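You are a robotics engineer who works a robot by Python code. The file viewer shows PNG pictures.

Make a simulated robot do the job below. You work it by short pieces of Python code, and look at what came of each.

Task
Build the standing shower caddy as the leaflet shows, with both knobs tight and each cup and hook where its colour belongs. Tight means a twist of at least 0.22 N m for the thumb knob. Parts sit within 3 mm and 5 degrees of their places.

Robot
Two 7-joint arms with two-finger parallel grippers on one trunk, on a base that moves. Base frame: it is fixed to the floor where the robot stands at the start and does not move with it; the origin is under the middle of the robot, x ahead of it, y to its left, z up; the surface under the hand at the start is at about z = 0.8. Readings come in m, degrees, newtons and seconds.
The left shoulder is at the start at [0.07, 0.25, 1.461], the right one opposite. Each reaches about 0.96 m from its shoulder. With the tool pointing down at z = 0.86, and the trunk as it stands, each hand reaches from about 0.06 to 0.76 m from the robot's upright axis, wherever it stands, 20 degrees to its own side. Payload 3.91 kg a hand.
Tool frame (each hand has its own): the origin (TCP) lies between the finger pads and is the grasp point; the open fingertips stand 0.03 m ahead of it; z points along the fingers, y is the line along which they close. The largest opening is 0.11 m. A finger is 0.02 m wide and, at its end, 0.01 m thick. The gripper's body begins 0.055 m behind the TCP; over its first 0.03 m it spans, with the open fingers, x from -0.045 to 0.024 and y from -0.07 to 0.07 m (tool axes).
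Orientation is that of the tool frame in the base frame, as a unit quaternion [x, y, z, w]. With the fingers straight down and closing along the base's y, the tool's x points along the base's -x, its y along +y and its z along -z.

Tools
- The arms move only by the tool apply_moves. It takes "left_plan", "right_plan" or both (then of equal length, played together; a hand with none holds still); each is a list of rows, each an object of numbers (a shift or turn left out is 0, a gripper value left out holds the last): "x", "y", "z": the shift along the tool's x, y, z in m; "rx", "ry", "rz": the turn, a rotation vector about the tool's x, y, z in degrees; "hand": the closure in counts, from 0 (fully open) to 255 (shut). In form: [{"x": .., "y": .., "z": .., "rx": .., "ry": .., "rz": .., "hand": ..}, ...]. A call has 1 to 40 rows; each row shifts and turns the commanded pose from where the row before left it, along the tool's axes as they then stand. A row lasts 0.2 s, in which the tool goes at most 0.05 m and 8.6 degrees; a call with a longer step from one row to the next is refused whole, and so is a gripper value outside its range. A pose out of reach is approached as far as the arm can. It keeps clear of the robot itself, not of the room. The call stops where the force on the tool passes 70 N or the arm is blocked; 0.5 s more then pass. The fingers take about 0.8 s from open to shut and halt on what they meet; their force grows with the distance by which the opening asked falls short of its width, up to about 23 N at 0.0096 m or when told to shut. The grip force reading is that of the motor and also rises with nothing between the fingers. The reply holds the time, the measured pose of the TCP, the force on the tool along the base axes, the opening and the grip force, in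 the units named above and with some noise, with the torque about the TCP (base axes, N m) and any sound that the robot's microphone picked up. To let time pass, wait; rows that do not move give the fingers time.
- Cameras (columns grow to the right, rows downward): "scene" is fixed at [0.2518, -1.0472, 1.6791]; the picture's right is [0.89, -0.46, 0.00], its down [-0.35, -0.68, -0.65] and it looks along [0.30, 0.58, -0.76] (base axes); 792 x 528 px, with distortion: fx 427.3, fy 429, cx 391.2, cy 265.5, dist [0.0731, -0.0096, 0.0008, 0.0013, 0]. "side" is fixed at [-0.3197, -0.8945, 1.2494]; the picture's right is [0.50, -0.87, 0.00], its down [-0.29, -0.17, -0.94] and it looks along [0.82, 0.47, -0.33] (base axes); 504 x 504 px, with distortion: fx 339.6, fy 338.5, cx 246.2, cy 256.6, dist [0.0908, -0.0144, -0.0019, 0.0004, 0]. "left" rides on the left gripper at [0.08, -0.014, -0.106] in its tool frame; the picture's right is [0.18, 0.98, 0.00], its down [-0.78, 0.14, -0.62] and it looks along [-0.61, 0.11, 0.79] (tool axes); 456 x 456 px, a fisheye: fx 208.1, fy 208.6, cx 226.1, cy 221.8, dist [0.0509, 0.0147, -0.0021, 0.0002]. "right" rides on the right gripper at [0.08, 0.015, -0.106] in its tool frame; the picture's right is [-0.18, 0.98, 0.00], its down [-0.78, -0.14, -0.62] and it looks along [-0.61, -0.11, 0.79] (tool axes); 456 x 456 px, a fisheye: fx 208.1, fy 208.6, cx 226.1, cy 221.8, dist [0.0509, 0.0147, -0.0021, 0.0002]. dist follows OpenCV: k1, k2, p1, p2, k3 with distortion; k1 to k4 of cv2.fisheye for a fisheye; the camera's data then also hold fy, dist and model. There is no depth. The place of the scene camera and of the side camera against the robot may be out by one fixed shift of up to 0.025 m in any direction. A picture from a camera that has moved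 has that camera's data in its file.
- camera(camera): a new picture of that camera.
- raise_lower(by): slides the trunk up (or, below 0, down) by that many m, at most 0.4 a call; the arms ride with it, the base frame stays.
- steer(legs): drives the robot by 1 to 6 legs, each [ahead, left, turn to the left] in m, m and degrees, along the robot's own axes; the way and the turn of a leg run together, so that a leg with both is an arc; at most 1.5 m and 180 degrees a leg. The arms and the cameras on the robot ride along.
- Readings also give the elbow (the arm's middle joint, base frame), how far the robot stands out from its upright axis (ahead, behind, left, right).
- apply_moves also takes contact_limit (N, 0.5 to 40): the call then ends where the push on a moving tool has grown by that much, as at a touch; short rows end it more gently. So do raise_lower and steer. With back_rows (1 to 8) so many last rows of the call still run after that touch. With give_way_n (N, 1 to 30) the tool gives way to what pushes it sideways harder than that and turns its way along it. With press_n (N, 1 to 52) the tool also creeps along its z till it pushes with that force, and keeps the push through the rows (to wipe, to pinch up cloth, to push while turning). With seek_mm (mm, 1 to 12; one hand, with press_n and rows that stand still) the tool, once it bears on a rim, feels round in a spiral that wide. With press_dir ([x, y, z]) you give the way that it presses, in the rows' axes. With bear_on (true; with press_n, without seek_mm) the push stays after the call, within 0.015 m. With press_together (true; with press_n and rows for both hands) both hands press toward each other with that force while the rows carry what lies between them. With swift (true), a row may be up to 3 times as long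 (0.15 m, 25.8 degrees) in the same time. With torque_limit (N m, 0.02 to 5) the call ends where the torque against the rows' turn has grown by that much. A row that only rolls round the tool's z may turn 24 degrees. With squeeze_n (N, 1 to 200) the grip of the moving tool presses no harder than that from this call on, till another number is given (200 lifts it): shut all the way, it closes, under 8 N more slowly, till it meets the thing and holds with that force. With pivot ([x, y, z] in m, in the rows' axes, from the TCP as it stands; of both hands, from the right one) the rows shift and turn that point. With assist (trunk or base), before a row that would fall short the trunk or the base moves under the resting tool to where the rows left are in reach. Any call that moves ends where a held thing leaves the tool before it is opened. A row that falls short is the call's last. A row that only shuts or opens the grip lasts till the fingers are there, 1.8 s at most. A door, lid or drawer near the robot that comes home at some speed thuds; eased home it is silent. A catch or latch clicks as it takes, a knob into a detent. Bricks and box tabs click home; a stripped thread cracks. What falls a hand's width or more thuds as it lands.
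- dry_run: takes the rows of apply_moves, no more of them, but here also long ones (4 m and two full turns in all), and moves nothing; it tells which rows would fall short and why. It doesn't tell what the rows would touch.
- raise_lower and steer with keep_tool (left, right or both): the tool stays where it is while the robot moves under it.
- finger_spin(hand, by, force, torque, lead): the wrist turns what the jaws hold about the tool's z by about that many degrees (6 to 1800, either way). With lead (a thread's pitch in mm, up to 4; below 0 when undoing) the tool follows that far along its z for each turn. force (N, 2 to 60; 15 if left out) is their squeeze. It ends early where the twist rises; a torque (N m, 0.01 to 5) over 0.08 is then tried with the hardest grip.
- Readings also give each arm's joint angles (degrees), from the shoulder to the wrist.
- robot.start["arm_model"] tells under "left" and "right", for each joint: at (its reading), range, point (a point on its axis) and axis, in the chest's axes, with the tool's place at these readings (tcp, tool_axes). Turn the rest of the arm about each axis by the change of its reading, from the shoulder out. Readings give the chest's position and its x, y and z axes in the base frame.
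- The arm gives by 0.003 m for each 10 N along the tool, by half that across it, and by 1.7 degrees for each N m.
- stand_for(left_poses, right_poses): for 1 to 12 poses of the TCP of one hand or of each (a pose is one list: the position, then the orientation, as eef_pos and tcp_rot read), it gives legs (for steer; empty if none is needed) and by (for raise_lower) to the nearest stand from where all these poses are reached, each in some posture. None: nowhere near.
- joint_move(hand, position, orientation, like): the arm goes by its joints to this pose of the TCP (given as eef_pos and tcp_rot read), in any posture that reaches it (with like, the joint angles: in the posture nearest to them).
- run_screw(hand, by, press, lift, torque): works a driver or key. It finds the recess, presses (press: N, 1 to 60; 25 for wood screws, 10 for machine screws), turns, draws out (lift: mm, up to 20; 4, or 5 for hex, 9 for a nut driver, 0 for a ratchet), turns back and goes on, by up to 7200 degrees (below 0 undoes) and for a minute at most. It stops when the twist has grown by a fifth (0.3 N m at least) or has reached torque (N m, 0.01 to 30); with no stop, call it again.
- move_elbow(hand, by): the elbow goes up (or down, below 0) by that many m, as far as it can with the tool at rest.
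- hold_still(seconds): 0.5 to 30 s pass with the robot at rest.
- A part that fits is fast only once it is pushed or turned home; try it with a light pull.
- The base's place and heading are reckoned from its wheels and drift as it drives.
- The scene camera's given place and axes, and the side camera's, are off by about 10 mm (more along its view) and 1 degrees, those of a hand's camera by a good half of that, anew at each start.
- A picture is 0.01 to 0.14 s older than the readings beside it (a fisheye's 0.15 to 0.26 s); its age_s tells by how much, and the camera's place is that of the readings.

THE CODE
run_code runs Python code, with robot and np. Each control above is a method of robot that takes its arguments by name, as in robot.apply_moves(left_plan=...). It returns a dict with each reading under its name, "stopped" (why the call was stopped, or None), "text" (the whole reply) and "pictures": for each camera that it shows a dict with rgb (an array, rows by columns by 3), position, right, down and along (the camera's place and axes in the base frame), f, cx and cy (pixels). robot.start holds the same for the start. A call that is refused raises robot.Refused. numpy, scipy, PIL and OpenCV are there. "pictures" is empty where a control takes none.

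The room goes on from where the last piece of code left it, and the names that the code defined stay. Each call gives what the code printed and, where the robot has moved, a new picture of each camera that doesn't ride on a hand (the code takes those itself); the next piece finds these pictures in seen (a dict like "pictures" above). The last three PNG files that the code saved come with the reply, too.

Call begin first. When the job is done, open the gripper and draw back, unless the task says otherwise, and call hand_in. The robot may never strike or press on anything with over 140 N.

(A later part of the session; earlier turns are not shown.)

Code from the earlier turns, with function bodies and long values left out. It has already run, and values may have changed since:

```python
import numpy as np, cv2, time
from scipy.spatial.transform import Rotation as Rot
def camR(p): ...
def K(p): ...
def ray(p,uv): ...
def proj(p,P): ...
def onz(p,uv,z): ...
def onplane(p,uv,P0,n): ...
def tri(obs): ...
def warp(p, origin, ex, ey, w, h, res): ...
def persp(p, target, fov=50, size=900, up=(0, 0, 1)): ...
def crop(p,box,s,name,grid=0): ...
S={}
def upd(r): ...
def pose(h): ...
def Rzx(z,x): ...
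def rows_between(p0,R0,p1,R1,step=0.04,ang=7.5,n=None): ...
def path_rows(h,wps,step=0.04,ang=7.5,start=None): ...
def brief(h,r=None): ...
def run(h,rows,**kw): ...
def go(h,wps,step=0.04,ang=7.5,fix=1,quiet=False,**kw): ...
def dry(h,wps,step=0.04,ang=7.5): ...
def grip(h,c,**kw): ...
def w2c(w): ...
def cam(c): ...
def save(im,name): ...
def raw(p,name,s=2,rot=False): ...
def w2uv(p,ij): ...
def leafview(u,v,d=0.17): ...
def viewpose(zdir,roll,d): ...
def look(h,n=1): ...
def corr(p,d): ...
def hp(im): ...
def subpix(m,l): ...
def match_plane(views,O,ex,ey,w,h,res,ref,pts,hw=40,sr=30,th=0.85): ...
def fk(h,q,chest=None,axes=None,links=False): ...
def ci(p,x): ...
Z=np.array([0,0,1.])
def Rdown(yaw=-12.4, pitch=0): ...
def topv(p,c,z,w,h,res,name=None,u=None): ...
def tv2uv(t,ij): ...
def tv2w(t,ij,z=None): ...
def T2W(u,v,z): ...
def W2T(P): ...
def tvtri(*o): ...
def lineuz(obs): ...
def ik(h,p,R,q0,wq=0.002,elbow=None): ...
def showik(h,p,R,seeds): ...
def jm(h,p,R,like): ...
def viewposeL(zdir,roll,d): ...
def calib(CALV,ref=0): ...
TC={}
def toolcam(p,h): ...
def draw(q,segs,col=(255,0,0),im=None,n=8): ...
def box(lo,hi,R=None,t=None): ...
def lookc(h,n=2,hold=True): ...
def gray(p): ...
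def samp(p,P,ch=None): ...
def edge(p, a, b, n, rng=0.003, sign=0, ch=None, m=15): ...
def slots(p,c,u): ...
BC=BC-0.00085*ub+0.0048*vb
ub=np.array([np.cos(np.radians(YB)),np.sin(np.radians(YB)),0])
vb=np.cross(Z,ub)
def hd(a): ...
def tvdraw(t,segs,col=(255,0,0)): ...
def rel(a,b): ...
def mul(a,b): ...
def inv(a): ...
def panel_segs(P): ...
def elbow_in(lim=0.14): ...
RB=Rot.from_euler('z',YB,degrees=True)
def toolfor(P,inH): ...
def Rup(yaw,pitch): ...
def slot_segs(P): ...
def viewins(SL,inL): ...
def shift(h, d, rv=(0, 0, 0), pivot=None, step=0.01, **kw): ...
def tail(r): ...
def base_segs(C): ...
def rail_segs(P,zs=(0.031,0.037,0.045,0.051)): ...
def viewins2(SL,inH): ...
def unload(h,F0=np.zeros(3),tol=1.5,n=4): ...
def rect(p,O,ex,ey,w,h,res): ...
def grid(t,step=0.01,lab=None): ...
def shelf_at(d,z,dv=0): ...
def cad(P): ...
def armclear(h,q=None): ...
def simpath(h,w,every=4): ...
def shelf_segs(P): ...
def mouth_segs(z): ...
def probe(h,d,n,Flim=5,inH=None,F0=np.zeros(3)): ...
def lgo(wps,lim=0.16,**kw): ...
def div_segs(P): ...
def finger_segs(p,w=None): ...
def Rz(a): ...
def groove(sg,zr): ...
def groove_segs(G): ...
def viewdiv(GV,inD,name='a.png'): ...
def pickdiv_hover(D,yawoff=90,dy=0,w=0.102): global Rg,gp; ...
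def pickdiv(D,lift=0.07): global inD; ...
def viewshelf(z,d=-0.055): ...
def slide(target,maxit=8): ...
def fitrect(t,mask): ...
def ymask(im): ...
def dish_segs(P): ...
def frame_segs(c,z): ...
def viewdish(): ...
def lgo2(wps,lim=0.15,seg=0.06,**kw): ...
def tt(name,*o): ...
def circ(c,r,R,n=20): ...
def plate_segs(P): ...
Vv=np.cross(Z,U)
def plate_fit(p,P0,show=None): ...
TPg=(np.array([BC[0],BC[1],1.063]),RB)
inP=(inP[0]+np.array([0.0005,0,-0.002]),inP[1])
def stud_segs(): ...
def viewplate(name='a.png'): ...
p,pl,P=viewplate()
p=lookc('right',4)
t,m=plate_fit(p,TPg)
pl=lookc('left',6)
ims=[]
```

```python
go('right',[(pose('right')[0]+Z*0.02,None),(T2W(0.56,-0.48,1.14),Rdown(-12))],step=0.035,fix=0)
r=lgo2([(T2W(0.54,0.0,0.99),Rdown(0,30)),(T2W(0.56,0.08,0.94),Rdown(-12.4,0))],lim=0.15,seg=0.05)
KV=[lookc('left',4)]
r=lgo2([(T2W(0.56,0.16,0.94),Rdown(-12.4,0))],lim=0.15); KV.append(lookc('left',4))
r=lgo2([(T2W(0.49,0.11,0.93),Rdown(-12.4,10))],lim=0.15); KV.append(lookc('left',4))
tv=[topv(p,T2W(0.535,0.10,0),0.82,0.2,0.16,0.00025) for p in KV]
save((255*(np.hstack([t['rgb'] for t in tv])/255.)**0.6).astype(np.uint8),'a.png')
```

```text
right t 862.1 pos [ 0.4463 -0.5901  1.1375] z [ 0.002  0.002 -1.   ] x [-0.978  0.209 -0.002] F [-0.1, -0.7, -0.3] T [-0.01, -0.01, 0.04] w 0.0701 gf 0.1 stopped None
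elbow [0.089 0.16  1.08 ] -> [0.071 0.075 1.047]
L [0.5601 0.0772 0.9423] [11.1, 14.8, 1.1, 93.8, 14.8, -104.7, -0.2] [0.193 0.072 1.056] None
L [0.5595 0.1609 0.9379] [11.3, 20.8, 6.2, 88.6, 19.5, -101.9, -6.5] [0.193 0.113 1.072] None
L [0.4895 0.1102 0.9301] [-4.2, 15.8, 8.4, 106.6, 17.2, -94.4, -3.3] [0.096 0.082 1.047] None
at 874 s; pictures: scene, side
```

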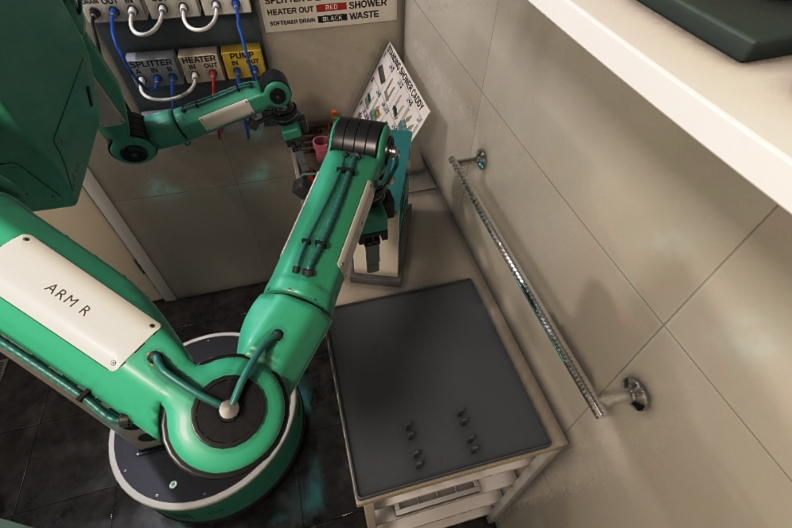

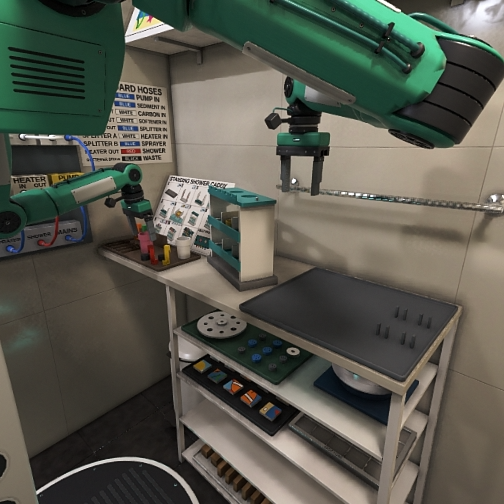

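```python
def gam(im,g=0.6): return (255*(im/255.)**g).astype(np.uint8)
save(gam(np.hstack([tv[0]['rgb'],tv[1]['rgb']])),'a.png'); save(gam(tv[2]['rgb']),'b.png')
```

```text
at 874 s; pictures: a.png, b.png
```

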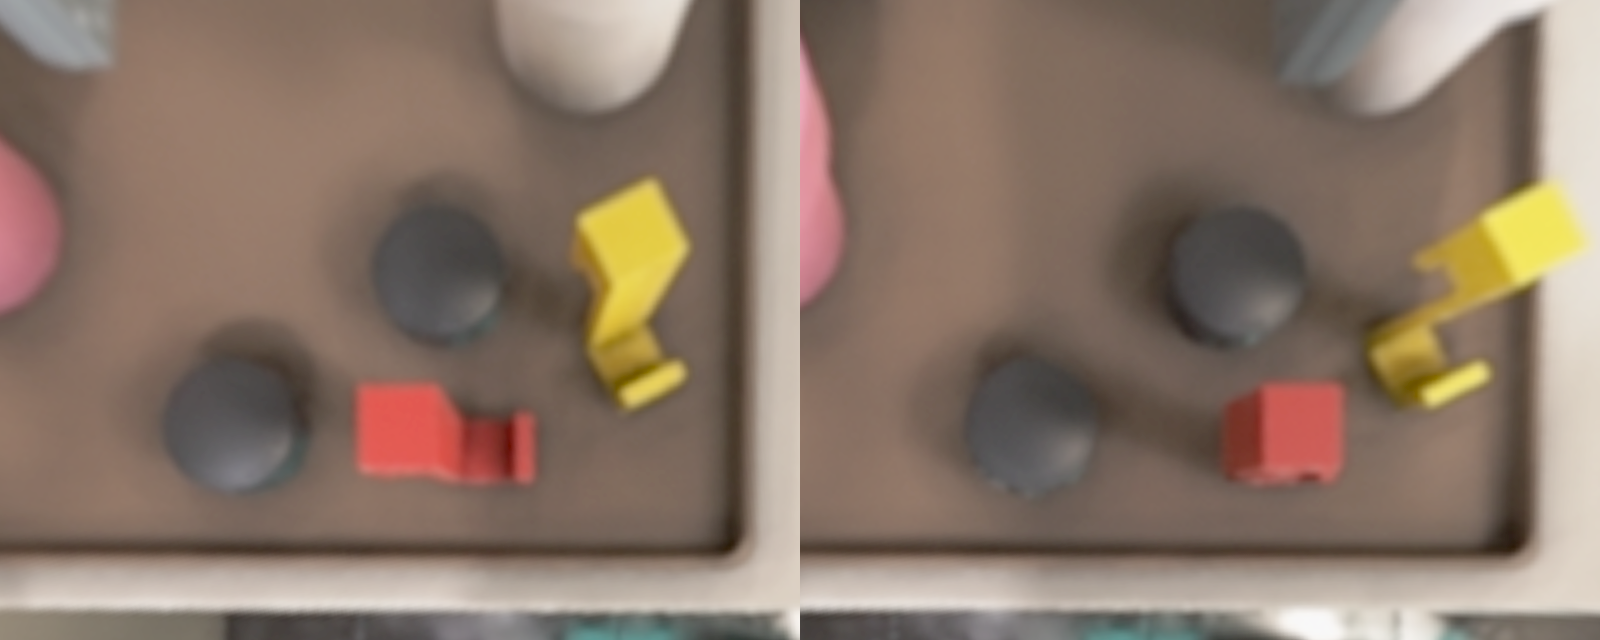

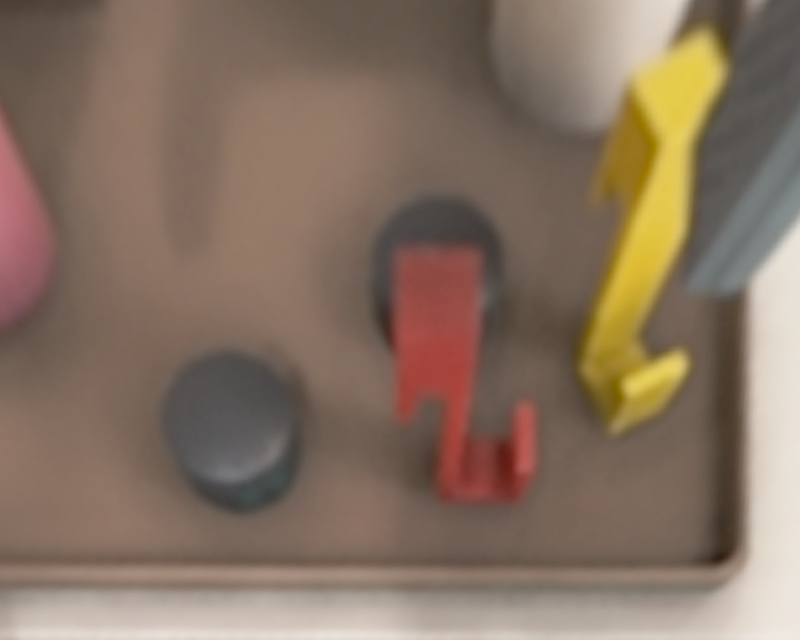

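```python
def tt(name,*o):
    X,e=tvtri(*[(tv[i],(x,y)) for i,x,y in o]); print(name,W2T(X).round(4),round(e,2)); return X
K1=tt('K1',(0,229,426),(1,231,426),(2,229,417)); K2=tt('K2',(0,438,272),(1,438,272),(2,438,262))
rh=[tt('red',(0,358,384),(1,467,385),(2,395,247)),tt('red',(0,437,384),(1,542,385),(2,479,247)),tt('red',(0,358,471),(1,461,471))]
yh=[tt('yel',(0,654,179),(1,752,181),(2,705,30)),tt('yel',(0,690,245),(1,789,245)),tt('yel',(0,614,287),(1,714,288),(2,663,143)),tt('yel',(0,578,219),(1,678,221),(2,632,76))]
r=lgo2([(T2W(0.44,0.10,0.90),Rdown(-12.4,42))],lim=0.15); KV.append(lookc('left',6))
p=KV[-1]; print(W2T(p['position']))
t=rect(p,T2W(0.498,0.16,0.90),-Vv,-Z,0.16,0.11,0.0001)
print(type(t))
save(gam(t if isinstance(t,np.ndarray) else t['rgb']),'a.png')
```

```text
K1 [0.5083 0.142  0.8235] 0.5
K2 [0.5464 0.0907 0.8231] 0.6
red [0.5107 0.1008 0.8733] 0.7
red [0.511  0.086  0.8726] 0.6
red [0.4946 0.1009 0.8703] 0.2
yel [0.5501 0.0452 0.8721] 1.2
yel [0.5385 0.0368 0.8682] 0.3
yel [0.5296 0.0527 0.8723] 1.1
yel [0.5426 0.0589 0.8715] 1.3
L [0.4398 0.1002 0.9003] [-26.0, 9.6, 13.5, 112.7, 22.3, -47.4, -11.8] [-0.054  0.041  1.072] None
[0.3198 0.0929 0.9222]
<class 'dict'>
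at 877 s; pictures: scene, side, a.png
```

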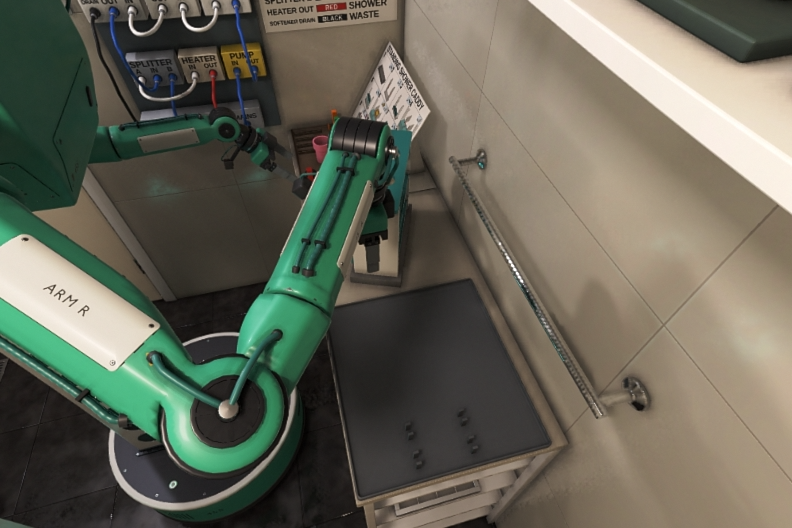

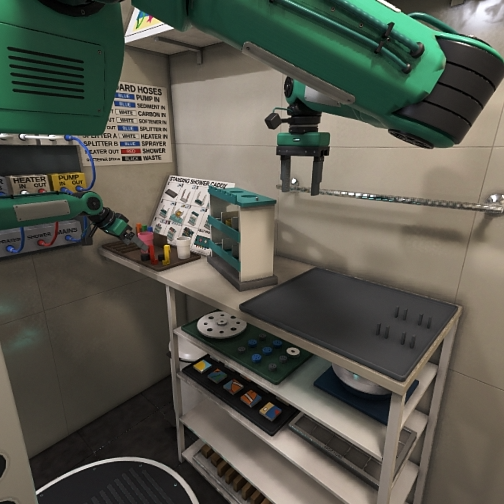

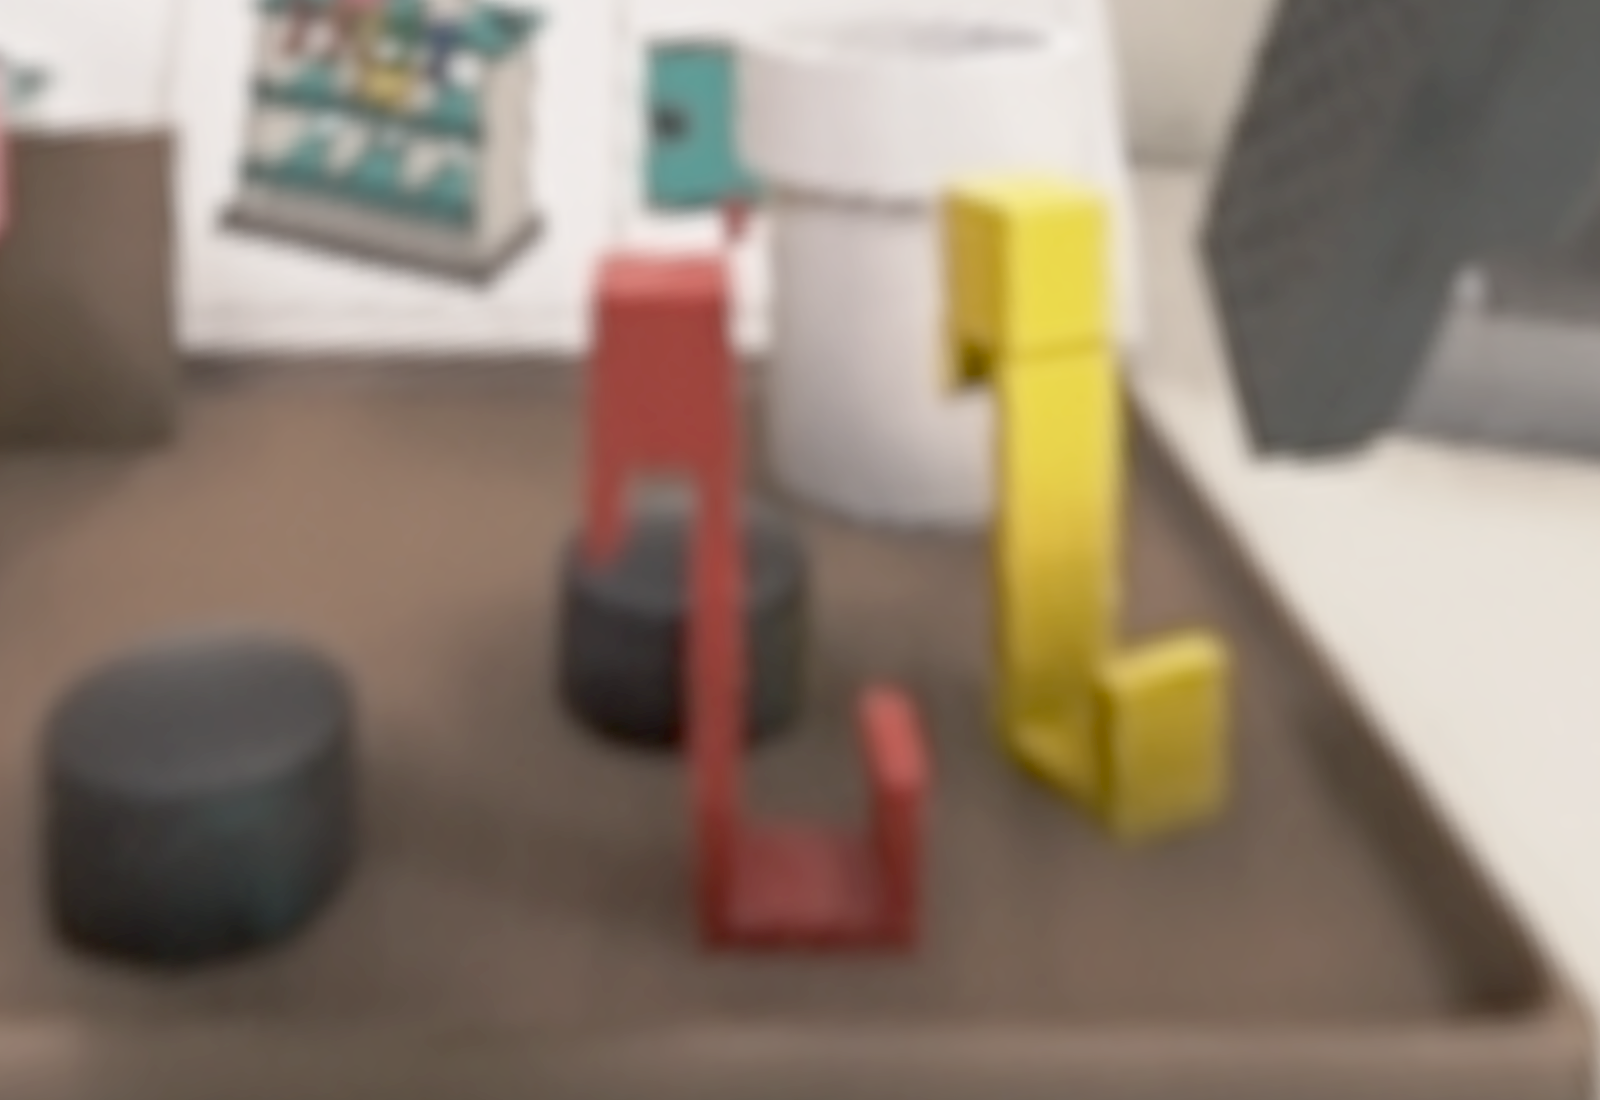

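```python
print([j['range'] for j in robot.start['arm_model']['left']['joints']] if 'joints' in robot.start['arm_model']['left'] else robot.start['arm_model']['left'].keys())
def cyl_segs(P,r,h0,h1,n=20): return circ(P[0]+P[1].apply([0,0,h0]),r,P[1],n)+circ(P[0]+P[1].apply([0,0,h1]),r,P[1],n)
def knob_segs(P): return cyl_segs(P,0.016,0,0.018)
Kn=(np.array([K1[0],K1[1],0.805]),Rz(0))
Rg=Rdown(22.6); gp=Kn[0]+Z*0.034
r=lgo2([(T2W(0.48,0.12,0.94),Rdown(0,15)),(gp+Z*0.085,Rg)],lim=0.15)
grip('left',w2c(0.040))
go('left',[(gp+Z*0.05,Rg)],step=0.01,contact_limit=2)
p=lookc('left',4); q=persp(p,Kn[0]+Z*0.025,55,1000,up=-p['R'].apply([1,0,0]))
save(draw(q,finger_segs(p),(0,0,255),draw(q,knob_segs(Kn),im=gam(q['rgb']))),'a.png')
```

```text
dict_keys(['at', 'range', 'point', 'axis', 'slides', 'tcp', 'tool_axes'])
L [0.5076 0.1419 0.9248] [5.8, 8.2, 17.8, 96.8, 6.2, -104.6, 18.0] [0.16  0.035 1.041] None
left t 885.2 pos [0.5252 0.0314 0.8894] z [ 0.   -0.01 -1.  ] x [-0.923 -0.385  0.004] F [-0.1, -0.6, 0.6] T [-0.02, -0.02, 0.0] w 0.0402 gf 0.0 stopped None
at 886 s; pictures: scene, side, a.png
```

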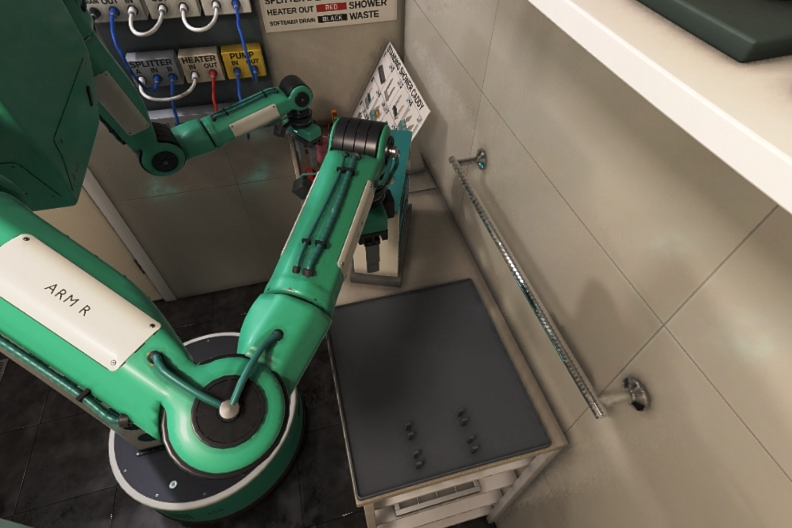

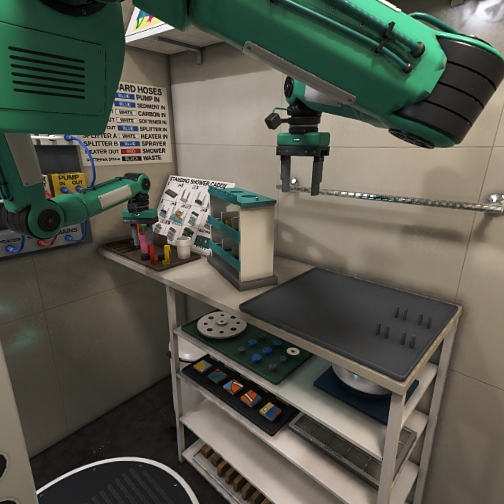

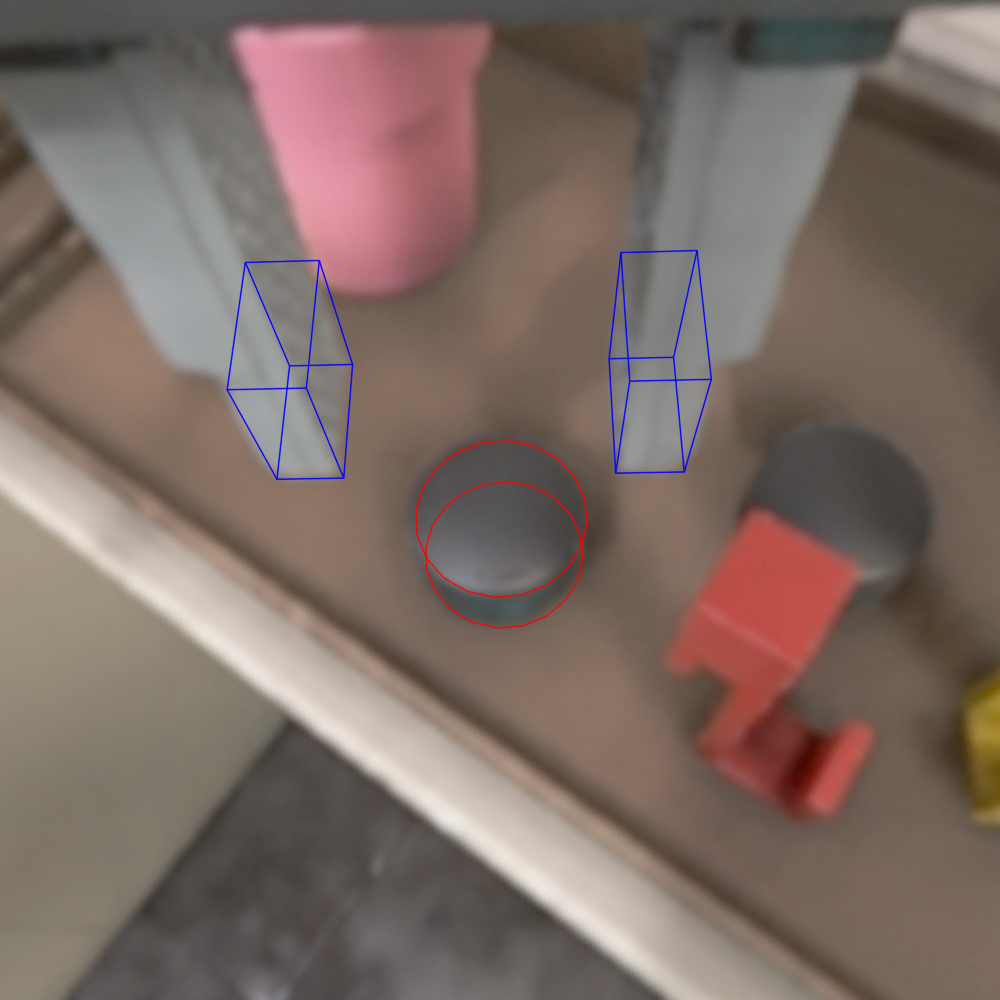

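```python
print(robot.start['arm_model']['left']['range'])
def pickknob(Kn,gp,Rg):
    global inK
    r=go('left',[(gp+Z*0.02,Rg)],step=0.005,contact_limit=1.5)
    if r['stopped']: return False
    r=go('left',[(gp,Rg)],step=0.005,contact_limit=2)
    if r['stopped']: return False
    grip('left',255,squeeze_n=200); brief('left')
    G=lookc('left',3); inK=rel((G['tp'],G['R']),Kn); print(inK[0]); inK=(inK[0]*[1,0,1],inK[1])
    r=shift('left',Z*0.09,step=0.008,contact_limit=3); brief('left')
    p=lookc('left',4); P=mul((p['tp'],p['R']),inK); q=persp(p,P[0]+Z*0.009,25,800,up=-p['R'].apply([1,0,0]))
    save(np.hstack([draw(q,knob_segs(P),im=gam(q['rgb'])),gam(q['rgb'])]),'a.png'); return True
print(pickknob(Kn,gp,Rg))
```

```text
[[-66.0, 170.0], [-23.0, 147.0], [-147.0, 147.0], [2.0, 144.0], [-164.0, 164.0], [-115.0, 115.0], [-172.0, 172.0]]
left t 888.1 pos [0.5276 0.0311 0.8594] z [-0.003  0.005 -1.   ] x [-0.923 -0.384  0.001] F [-0.2, 1.1, 0.4] T [0.0, 0.0, 0.02] w 0.0402 gf 0.1 stopped None
left t 890.1 pos [0.528  0.0297 0.8383] z [ 0.002 -0.002 -1.   ] x [-0.923 -0.384 -0.002] F [-0.5, -0.7, 0.3] T [-0.01, 0.02, -0.03] w 0.0402 gf 0.2 stopped None
left t 890.7 pos [0.5277 0.0295 0.8385] z [-0.004 -0.009 -1.   ] x [-0.922 -0.386  0.007] F [-0.5, 0.0, 0.2] T [0.01, 0.0, 0.0] w 0.0322 gf 22.9 stopped None
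[0.0003 0.0005 0.0335]
left t 895.2 pos [0.5261 0.029  0.9283] z [-0.002 -0.009 -1.   ] x [-0.922 -0.386  0.006] F [-1.1, -0.2, 0.4] T [-0.02, 0.0, 0.01] w 0.0322 gf 23.0 stopped None
True
at 896 s; pictures: scene, side, a.png
```

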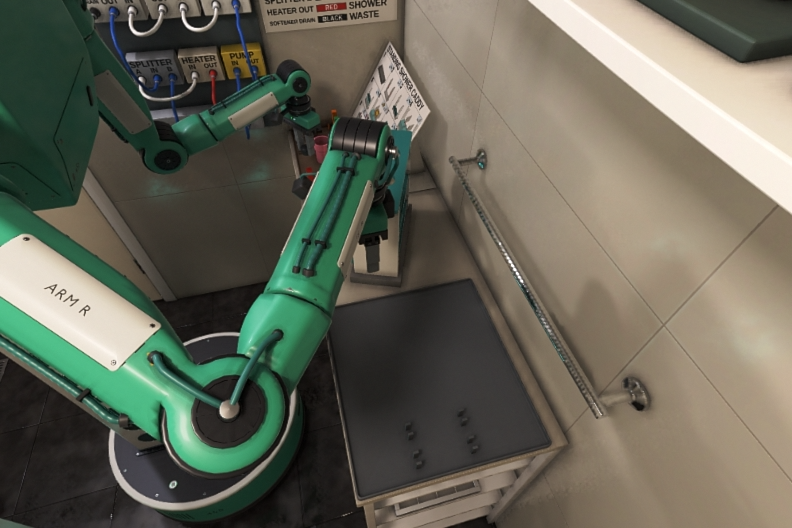

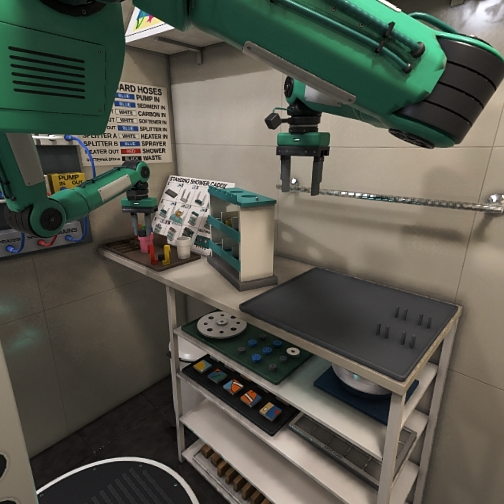

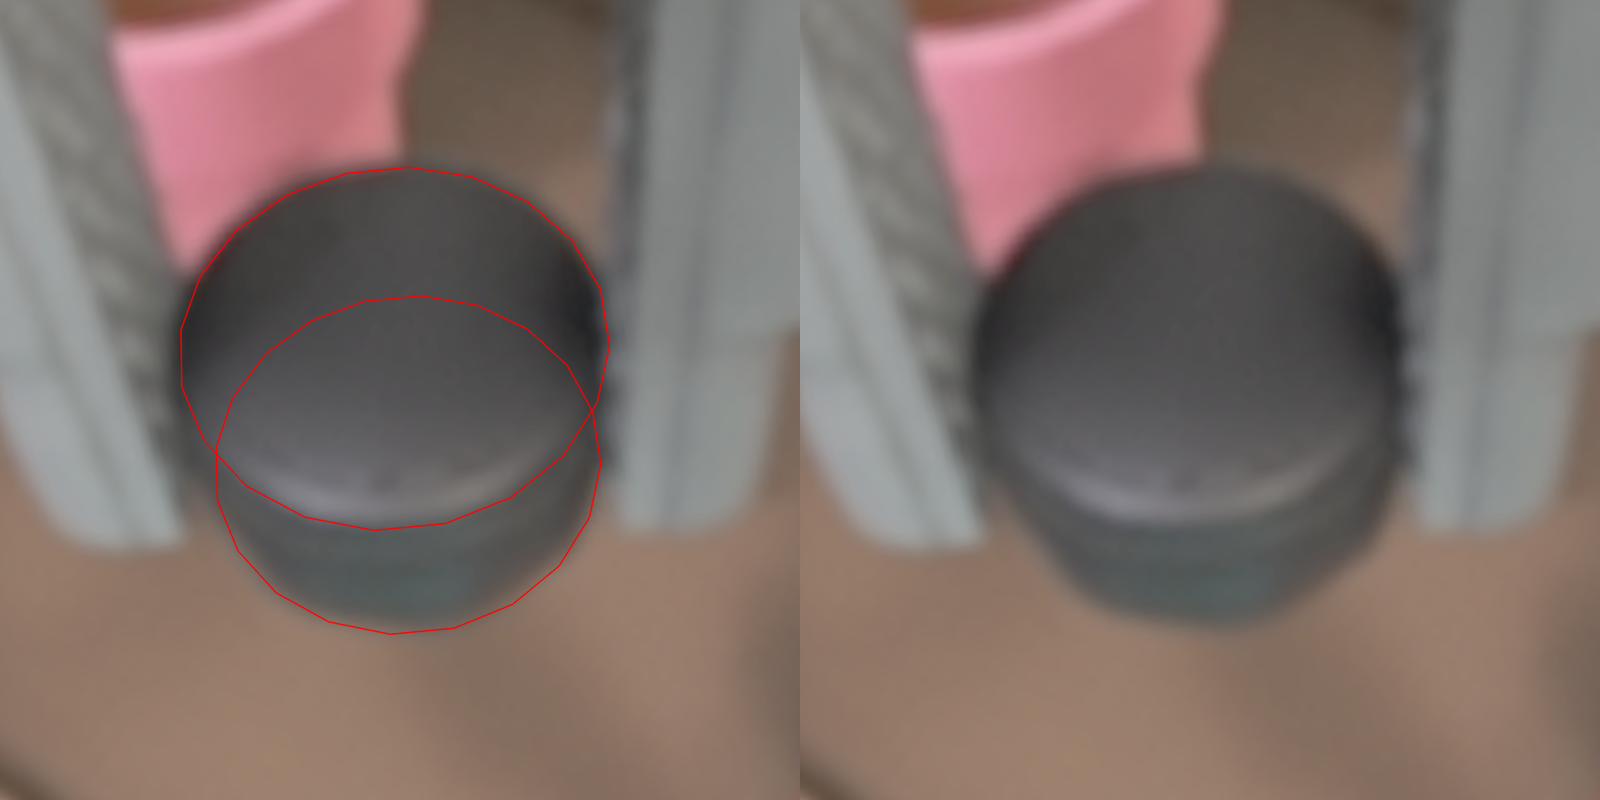

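```python
STL=BC+vb*0.125; STL[2]=1.073; STR=BC-vb*0.125; STR[2]=1.073
Rk=Rdown(30)
wl=[(T2W(0.60,0.12,0.97),Rdown(10)),(T2W(0.68,0.08,1.02),Rdown(0,8)),(T2W(0.70,0.06,1.14),Rdown(0,10)),(STL+Z*0.078,Rk)]
dry('left',wl)
r=lgo2(wl,lim=0.15,seg=0.05)
go('left',[(STL+Z*0.078,Rk)],step=0.01)
def viewknob(ST,name='a.png'):
    p=lookc('left',5); P=mul((p['tp'],p['R']),inK); print('knob',(RB.inv().apply(P[0]-ST)*1000).round(1),p['R'].apply([0,0,1]))
    q=persp(p,ST+Z*0.012,34,900,up=-p['R'].apply([1,0,0]))
    s=cyl_segs((ST,RB),0.003,-0.010,0)+circ(ST-Z*0.01,0.0045,RB)
    save(np.hstack([draw(q,s,(255,255,0),draw(q,knob_segs(P),im=gam(q['rgb'],0.8))),gam(q['rgb'],0.8)]),name); return p,q
p,q=viewknob(STL)
```

```text
every row is in reach
L [ 0.7044 -0.0743  1.1526] [49.3, 18.7, -32.4, 82.1, 40.3, -115.7, 73.2] [0.399 0.088 1.196] None
left t 908.1 pos [ 0.676  -0.2219  1.1501] z [-0.004 -0.007 -1.   ] x [-0.864 -0.504  0.007] F [0.5, -0.2, -0.8] T [0.01, 0.01, -0.01] w 0.0322 gf 22.5 stopped None
knob [ 0.5  1.  44.3] [-0.0013 -0.0035 -1.    ]
at 909 s; pictures: scene, side, a.png
```

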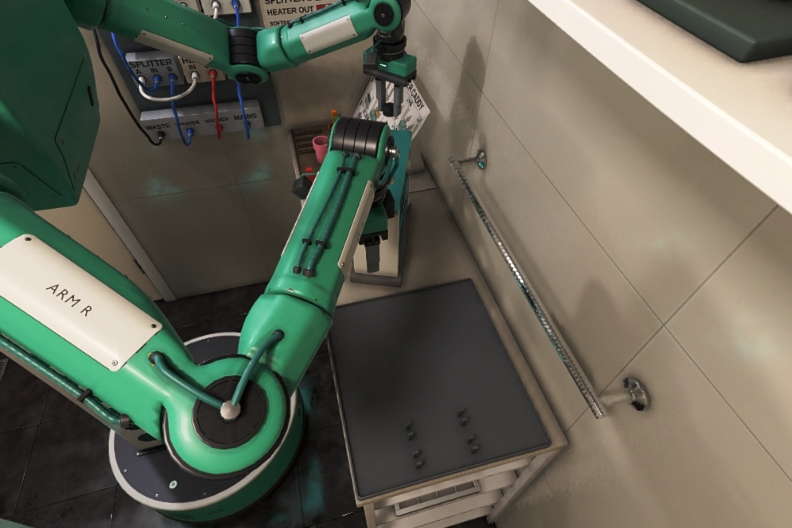

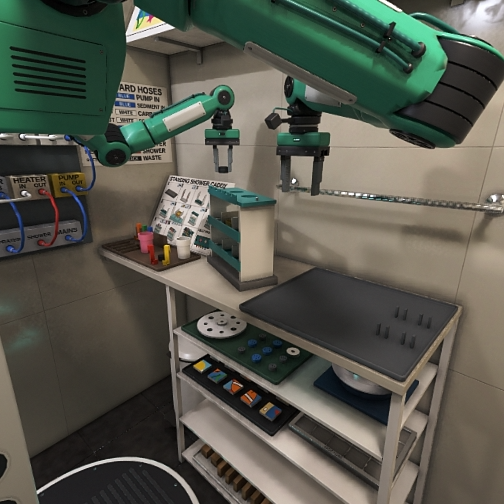

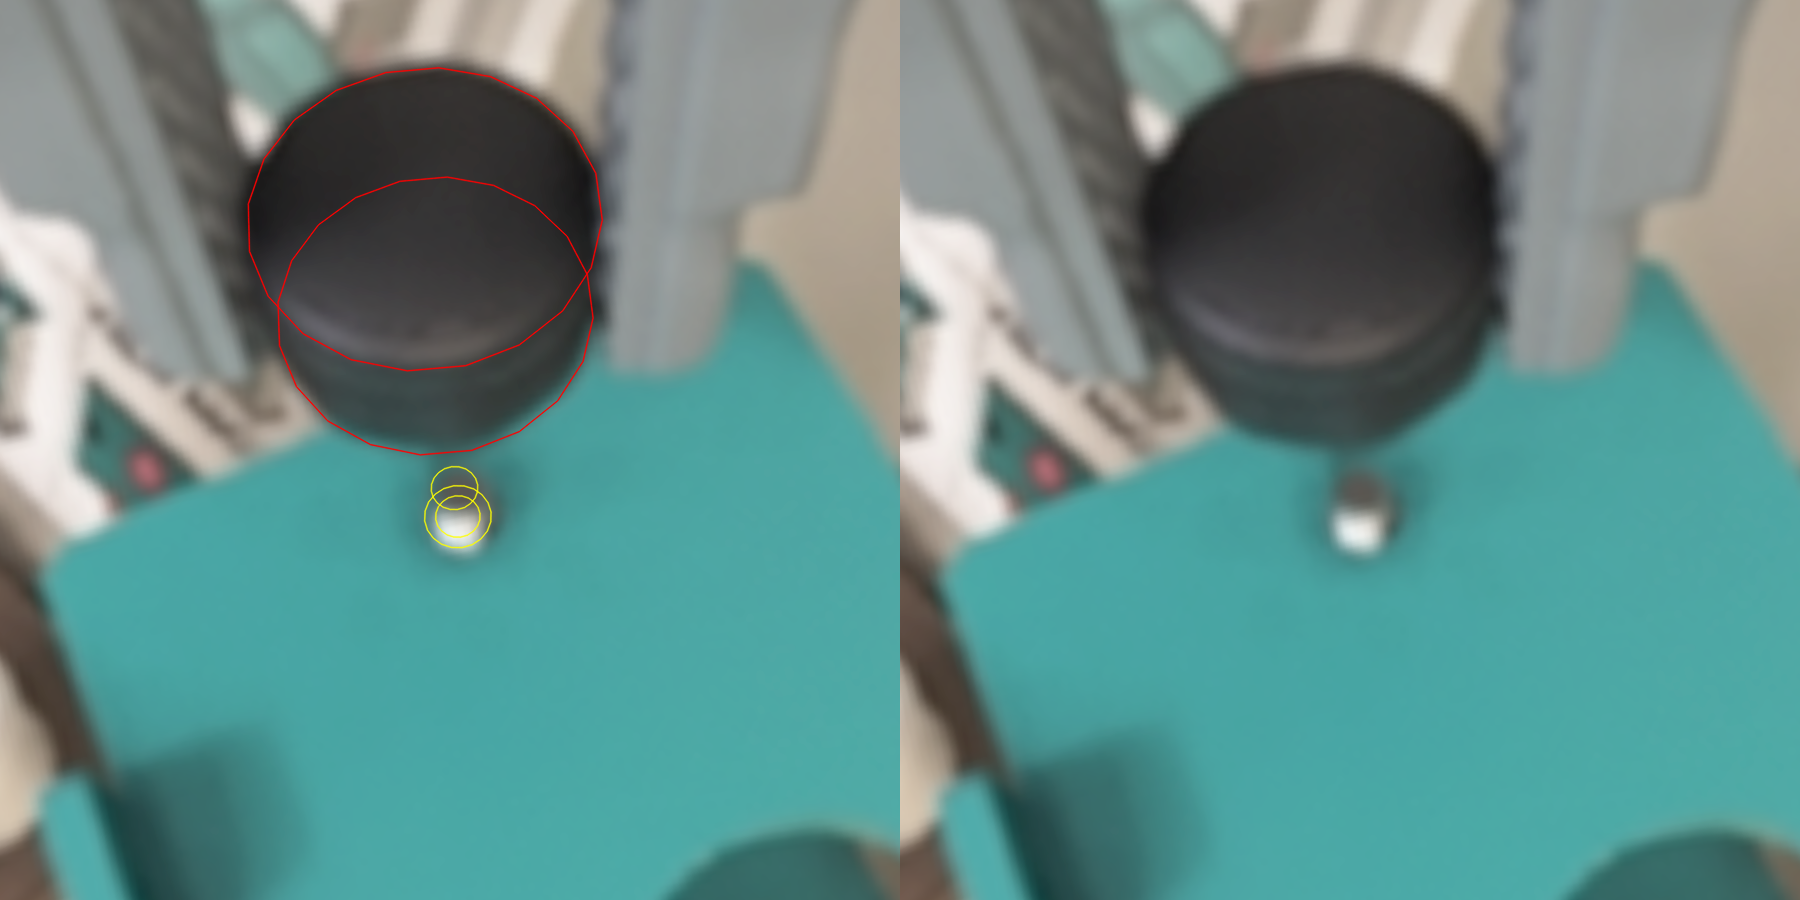

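```python
r=upd(robot.raise_lower(by=0.06,keep_tool='left')); print(r['stopped'],S['left_joint angles'],W2T(S['left_elbow']),W2T(pose('right')[0]))
tgt=STL+ub*0.0008-vb*0.0008
tk=tgt-Rk.apply(inK[0])
go('left',[(tk+Z*0.04,Rk)],step=0.01)
p,q=viewknob(STL)
go('left',[(tk+Z*0.006,Rk)],step=0.008,fix=2)
print((RB.inv().apply(mul(pose('left'),inK)[0]-STL)*1000).round(1),S['left_joint angles'],W2T(S['left_elbow']))
```

```text
None [47.4, 20.6, -37.5, 78.5, 42.1, -107.4, 73.3] [0.3899 0.1031 1.2455] [ 0.5626 -0.4807  1.1961]
left t 910.8 pos [ 0.6753 -0.2249  1.146 ] z [-0.001 -0.002 -1.   ] x [-0.866 -0.5    0.002] F [-0.2, -0.1, -0.8] T [-0.01, 0.03, -0.01] w 0.0322 gf 22.6 stopped None
knob [-0.3 -0.8 40.1] [-0.0022 -0.0025 -1.    ]
left t 914.3 pos [ 0.6745 -0.2246  1.1146] z [ 0.003  0.003 -1.   ] x [-0.868 -0.497 -0.004] F [0.4, 1.3, 0.5] T [0.0, 0.03, 0.03] w 0.0322 gf 22.8 stopped None
[-0.4 -1.2  8.1] [45.3, 20.2, -38.5, 76.4, 40.4, -103.5, 72.1] [0.384  0.0938 1.2324]
at 914 s; pictures: scene, side, a.png
```

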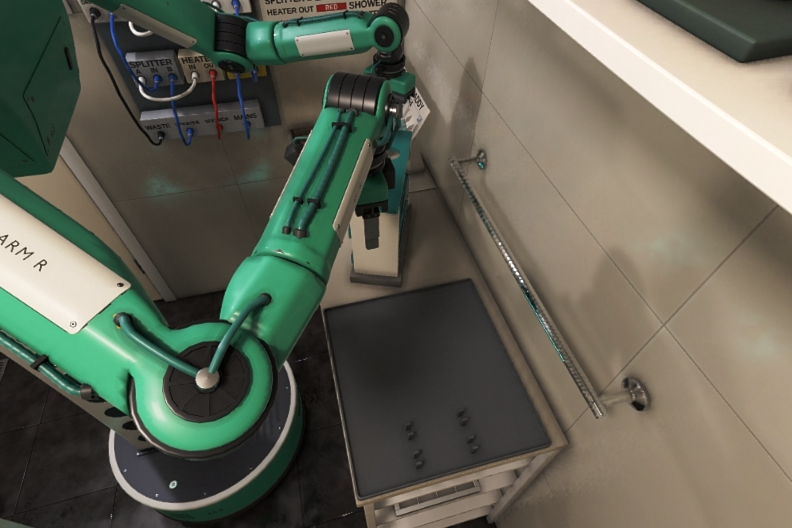

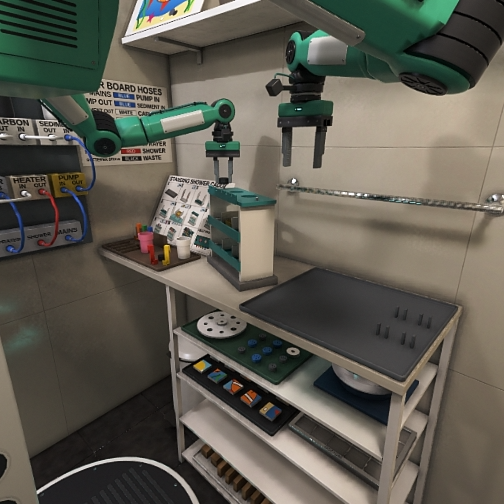

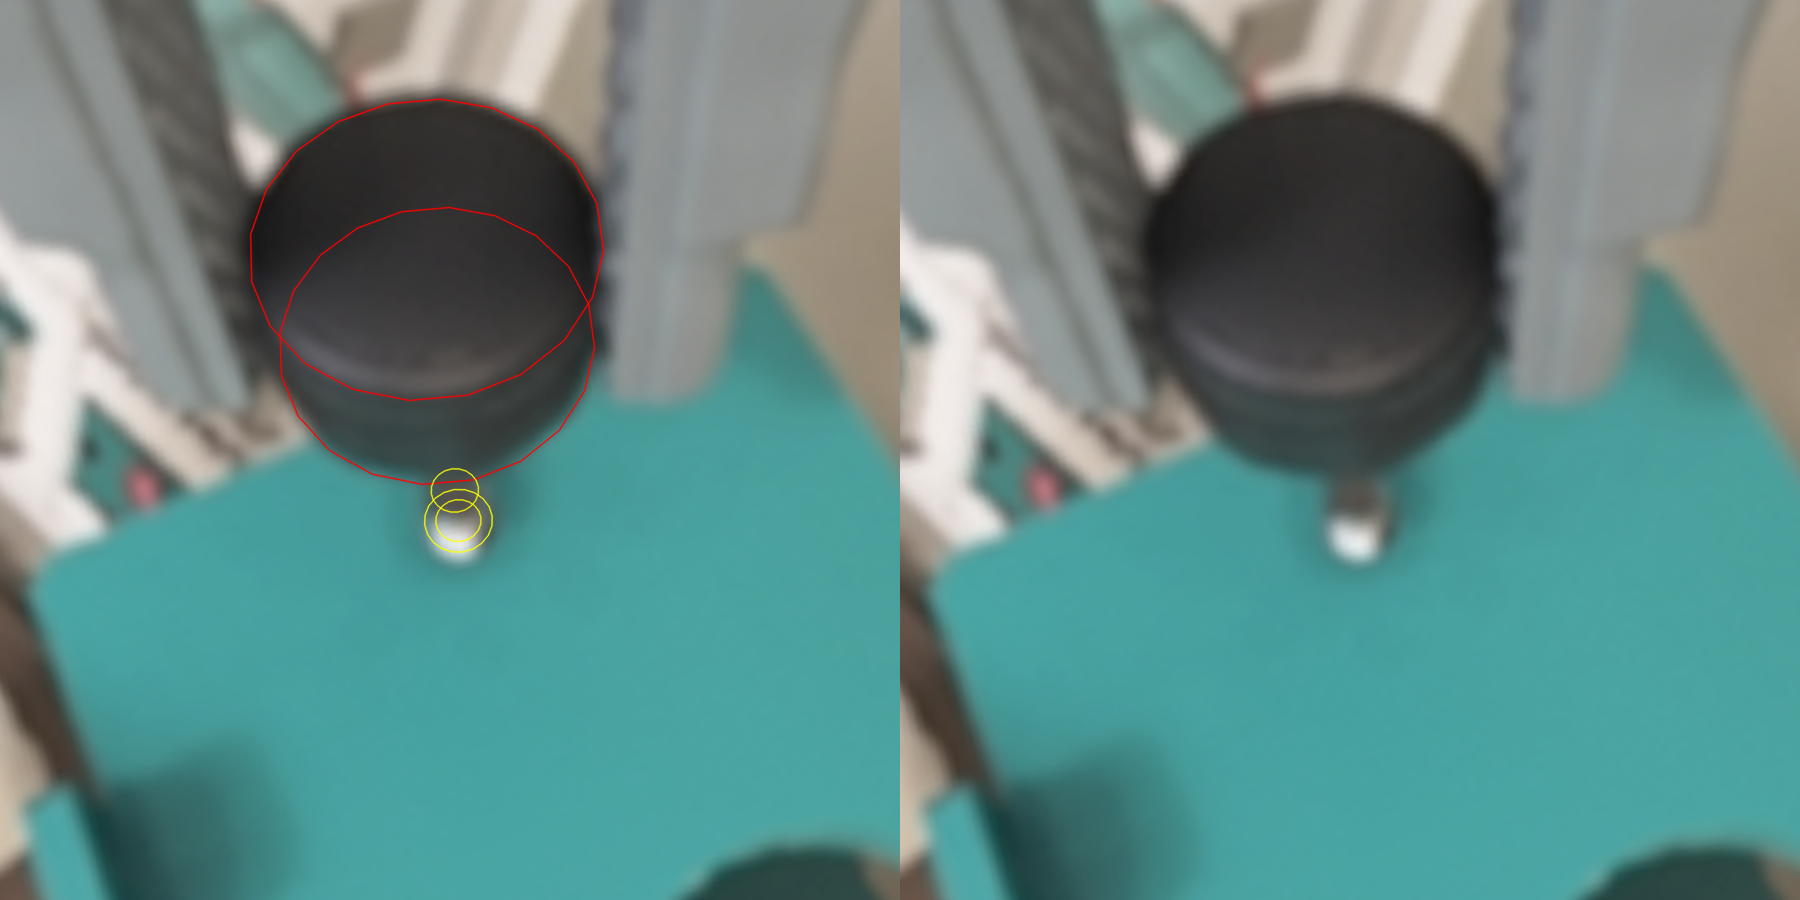

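```python
def avgpose(h,n=5):
    ps=[];Rs=[]
    for i in range(n):
        c=cam(h); b=TC[h+'0']; Rb=Rot.from_matrix(camR(b)); Rt2=Rot.from_matrix(camR(c))*Rb.inv()
        ps+= [c['tp'],c['position']-Rt2.apply(b['position'])]; Rs+=[Rt2,Rot.from_quat(c['tq'])]
    return np.mean(ps,0),Rot.concatenate(Rs).mean(),np.std(ps,0)
A=avgpose('left'); e=RB.inv().apply(mul(A[:2],inK)[0]-STL); print((e*1000).round(1),A[2]*1000,A[1].apply([0,0,1]))
d=RB.apply([0.0005-e[0],-0.0010-e[1],0]); shift('left',d)
r=shift('left',-Z*0.018,step=0.001,contact_limit=2.5); brief('left')
A=avgpose('left'); e=RB.inv().apply(mul(A[:2],inK)[0]-STL); print((e*1000).round(1))
print(upd(robot.hold_still(seconds=0.5))['left_mean force'],S['left_ft_torque']); print(r['text'][-400:])
```

```text
[ 0.7 -0.8  7.7] [1.1623 0.2357 0.4417] [ 0.0034  0.0017 -1.    ]
STOPPED: stopped in row 14 (left hand): the force on the tool changed by as much as was asked; the commanded pose now lies on the row's line, as far along as the tool got
left t 918.2 pos [ 0.6734 -0.2252  1.102 ] z [ 0.002  0.001 -1.   ] x [-0.867 -0.499 -0.002] F [-1.0, 0.5, -0.3] T [0.0, 0.04, -0.02] w 0.0322 gf 22.8 stopped stopped in row 14 (left hand): the force on the tool changed by as much as was asked; the commanded pose now lies on the row's line, as far along as the tool got
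[-0.6 -2.1 -4.7]
[-0.43, 0.67, 0.24] [0.0, 0.05, 0.04]
p): [-0.925, 0.015]
robot x, y, heading: [-0.0312, -0.2801, -12.4]
stands out: [0.732, 0.29, 0.46, 0.592]
chest position: [-0.0245, -0.2819, 1.4897]
chest axes: [[0.9767, -0.2146, -0.004], [0.2146, 0.9767, 0.0003], [0.0038, -0.0012, 1.0]]
stopped in row 14 (left hand): the force on the tool changed by as much as was asked; the commanded pose now lies on the row's line, as far along as the tool got
at 919 s; pictures: scene, side
```

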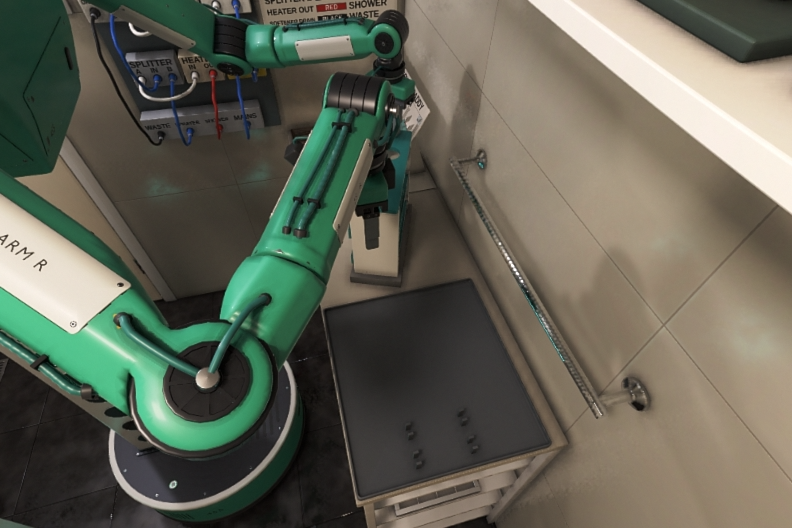

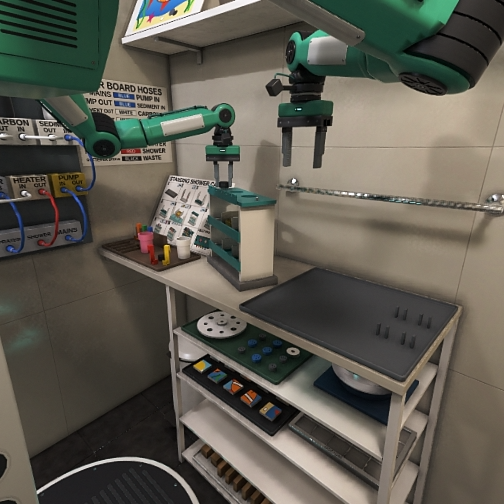

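```python
def kz(ST): 
    e=RB.inv().apply(mul(pose('left'),inK)[0]-ST); print('knob',(e*1000).round(1),'F',S.get('left_ft_force'),'T',S['left_ft_torque'],'j7',S['left_joint angles'][-1],'w',S['left_width'],S['stopped'])
rows=[{}]*3+[{'rz':12}]*15
r=upd(robot.apply_moves(left_plan=rows,press_n=4,torque_limit=0.15)); kz(STL); print(r['text'][:1500])
```

```text
knob [ 0.4 -1.3 -4.7] F None T [0.2, 0.26, 0.04] j7 -97.5 w 0.0322 None
t: 922.7
left_eef_pos: [0.6746, -0.2255, 1.1018]
left_tcp_rot: [0.966, 0.259, 0.001, -0.001]
left_wrist_force: [-0.3, -0.1, 3.6]
left_ft_torque: [0.2, 0.26, 0.04]
left_width: 0.0322
left_gripper_force: 23.2
left_joint angles: [57.7, 29.2, -65.4, 75.3, 61.0, -89.5, -97.5]
left_elbow: [0.4292, 0.0562, 1.3063]
right_eef_pos: [0.4457, -0.5896, 1.1973]
right_tcp_rot: [0.105, 0.994, 0.001, 0.001]
right_wrist_force: [-0.1, -0.5, 0.3]
right_ft_torque: [-0.01, 0.0, -0.01]
right_width: 0.0701
right_gripper_force: 0.1
right_joint angles: [57.5, 43.3, -64.6, 111.1, 68.6, -99.4, 60.4]
right_elbow: [0.1834, -0.8521, 1.3326]
left joints allow a turn about the tool's z of: [70.0, -320.0]
trunk travel left (down, up): [-0.925, 0.015]
robot x, y, heading: [-0.0312, -0.2801, -12.4]
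stands out: [0.749, 0.29, 0.515, 0.592]
chest position: [-0.0258, -0.2816, 1.4898]
chest axes: [[0.9767, -0.2146, -0.0036], [0.2146, 0.9767, 0.0002], [0.0035, -0.001, 1.0]]
at 923 s; pictures: scene, side
```

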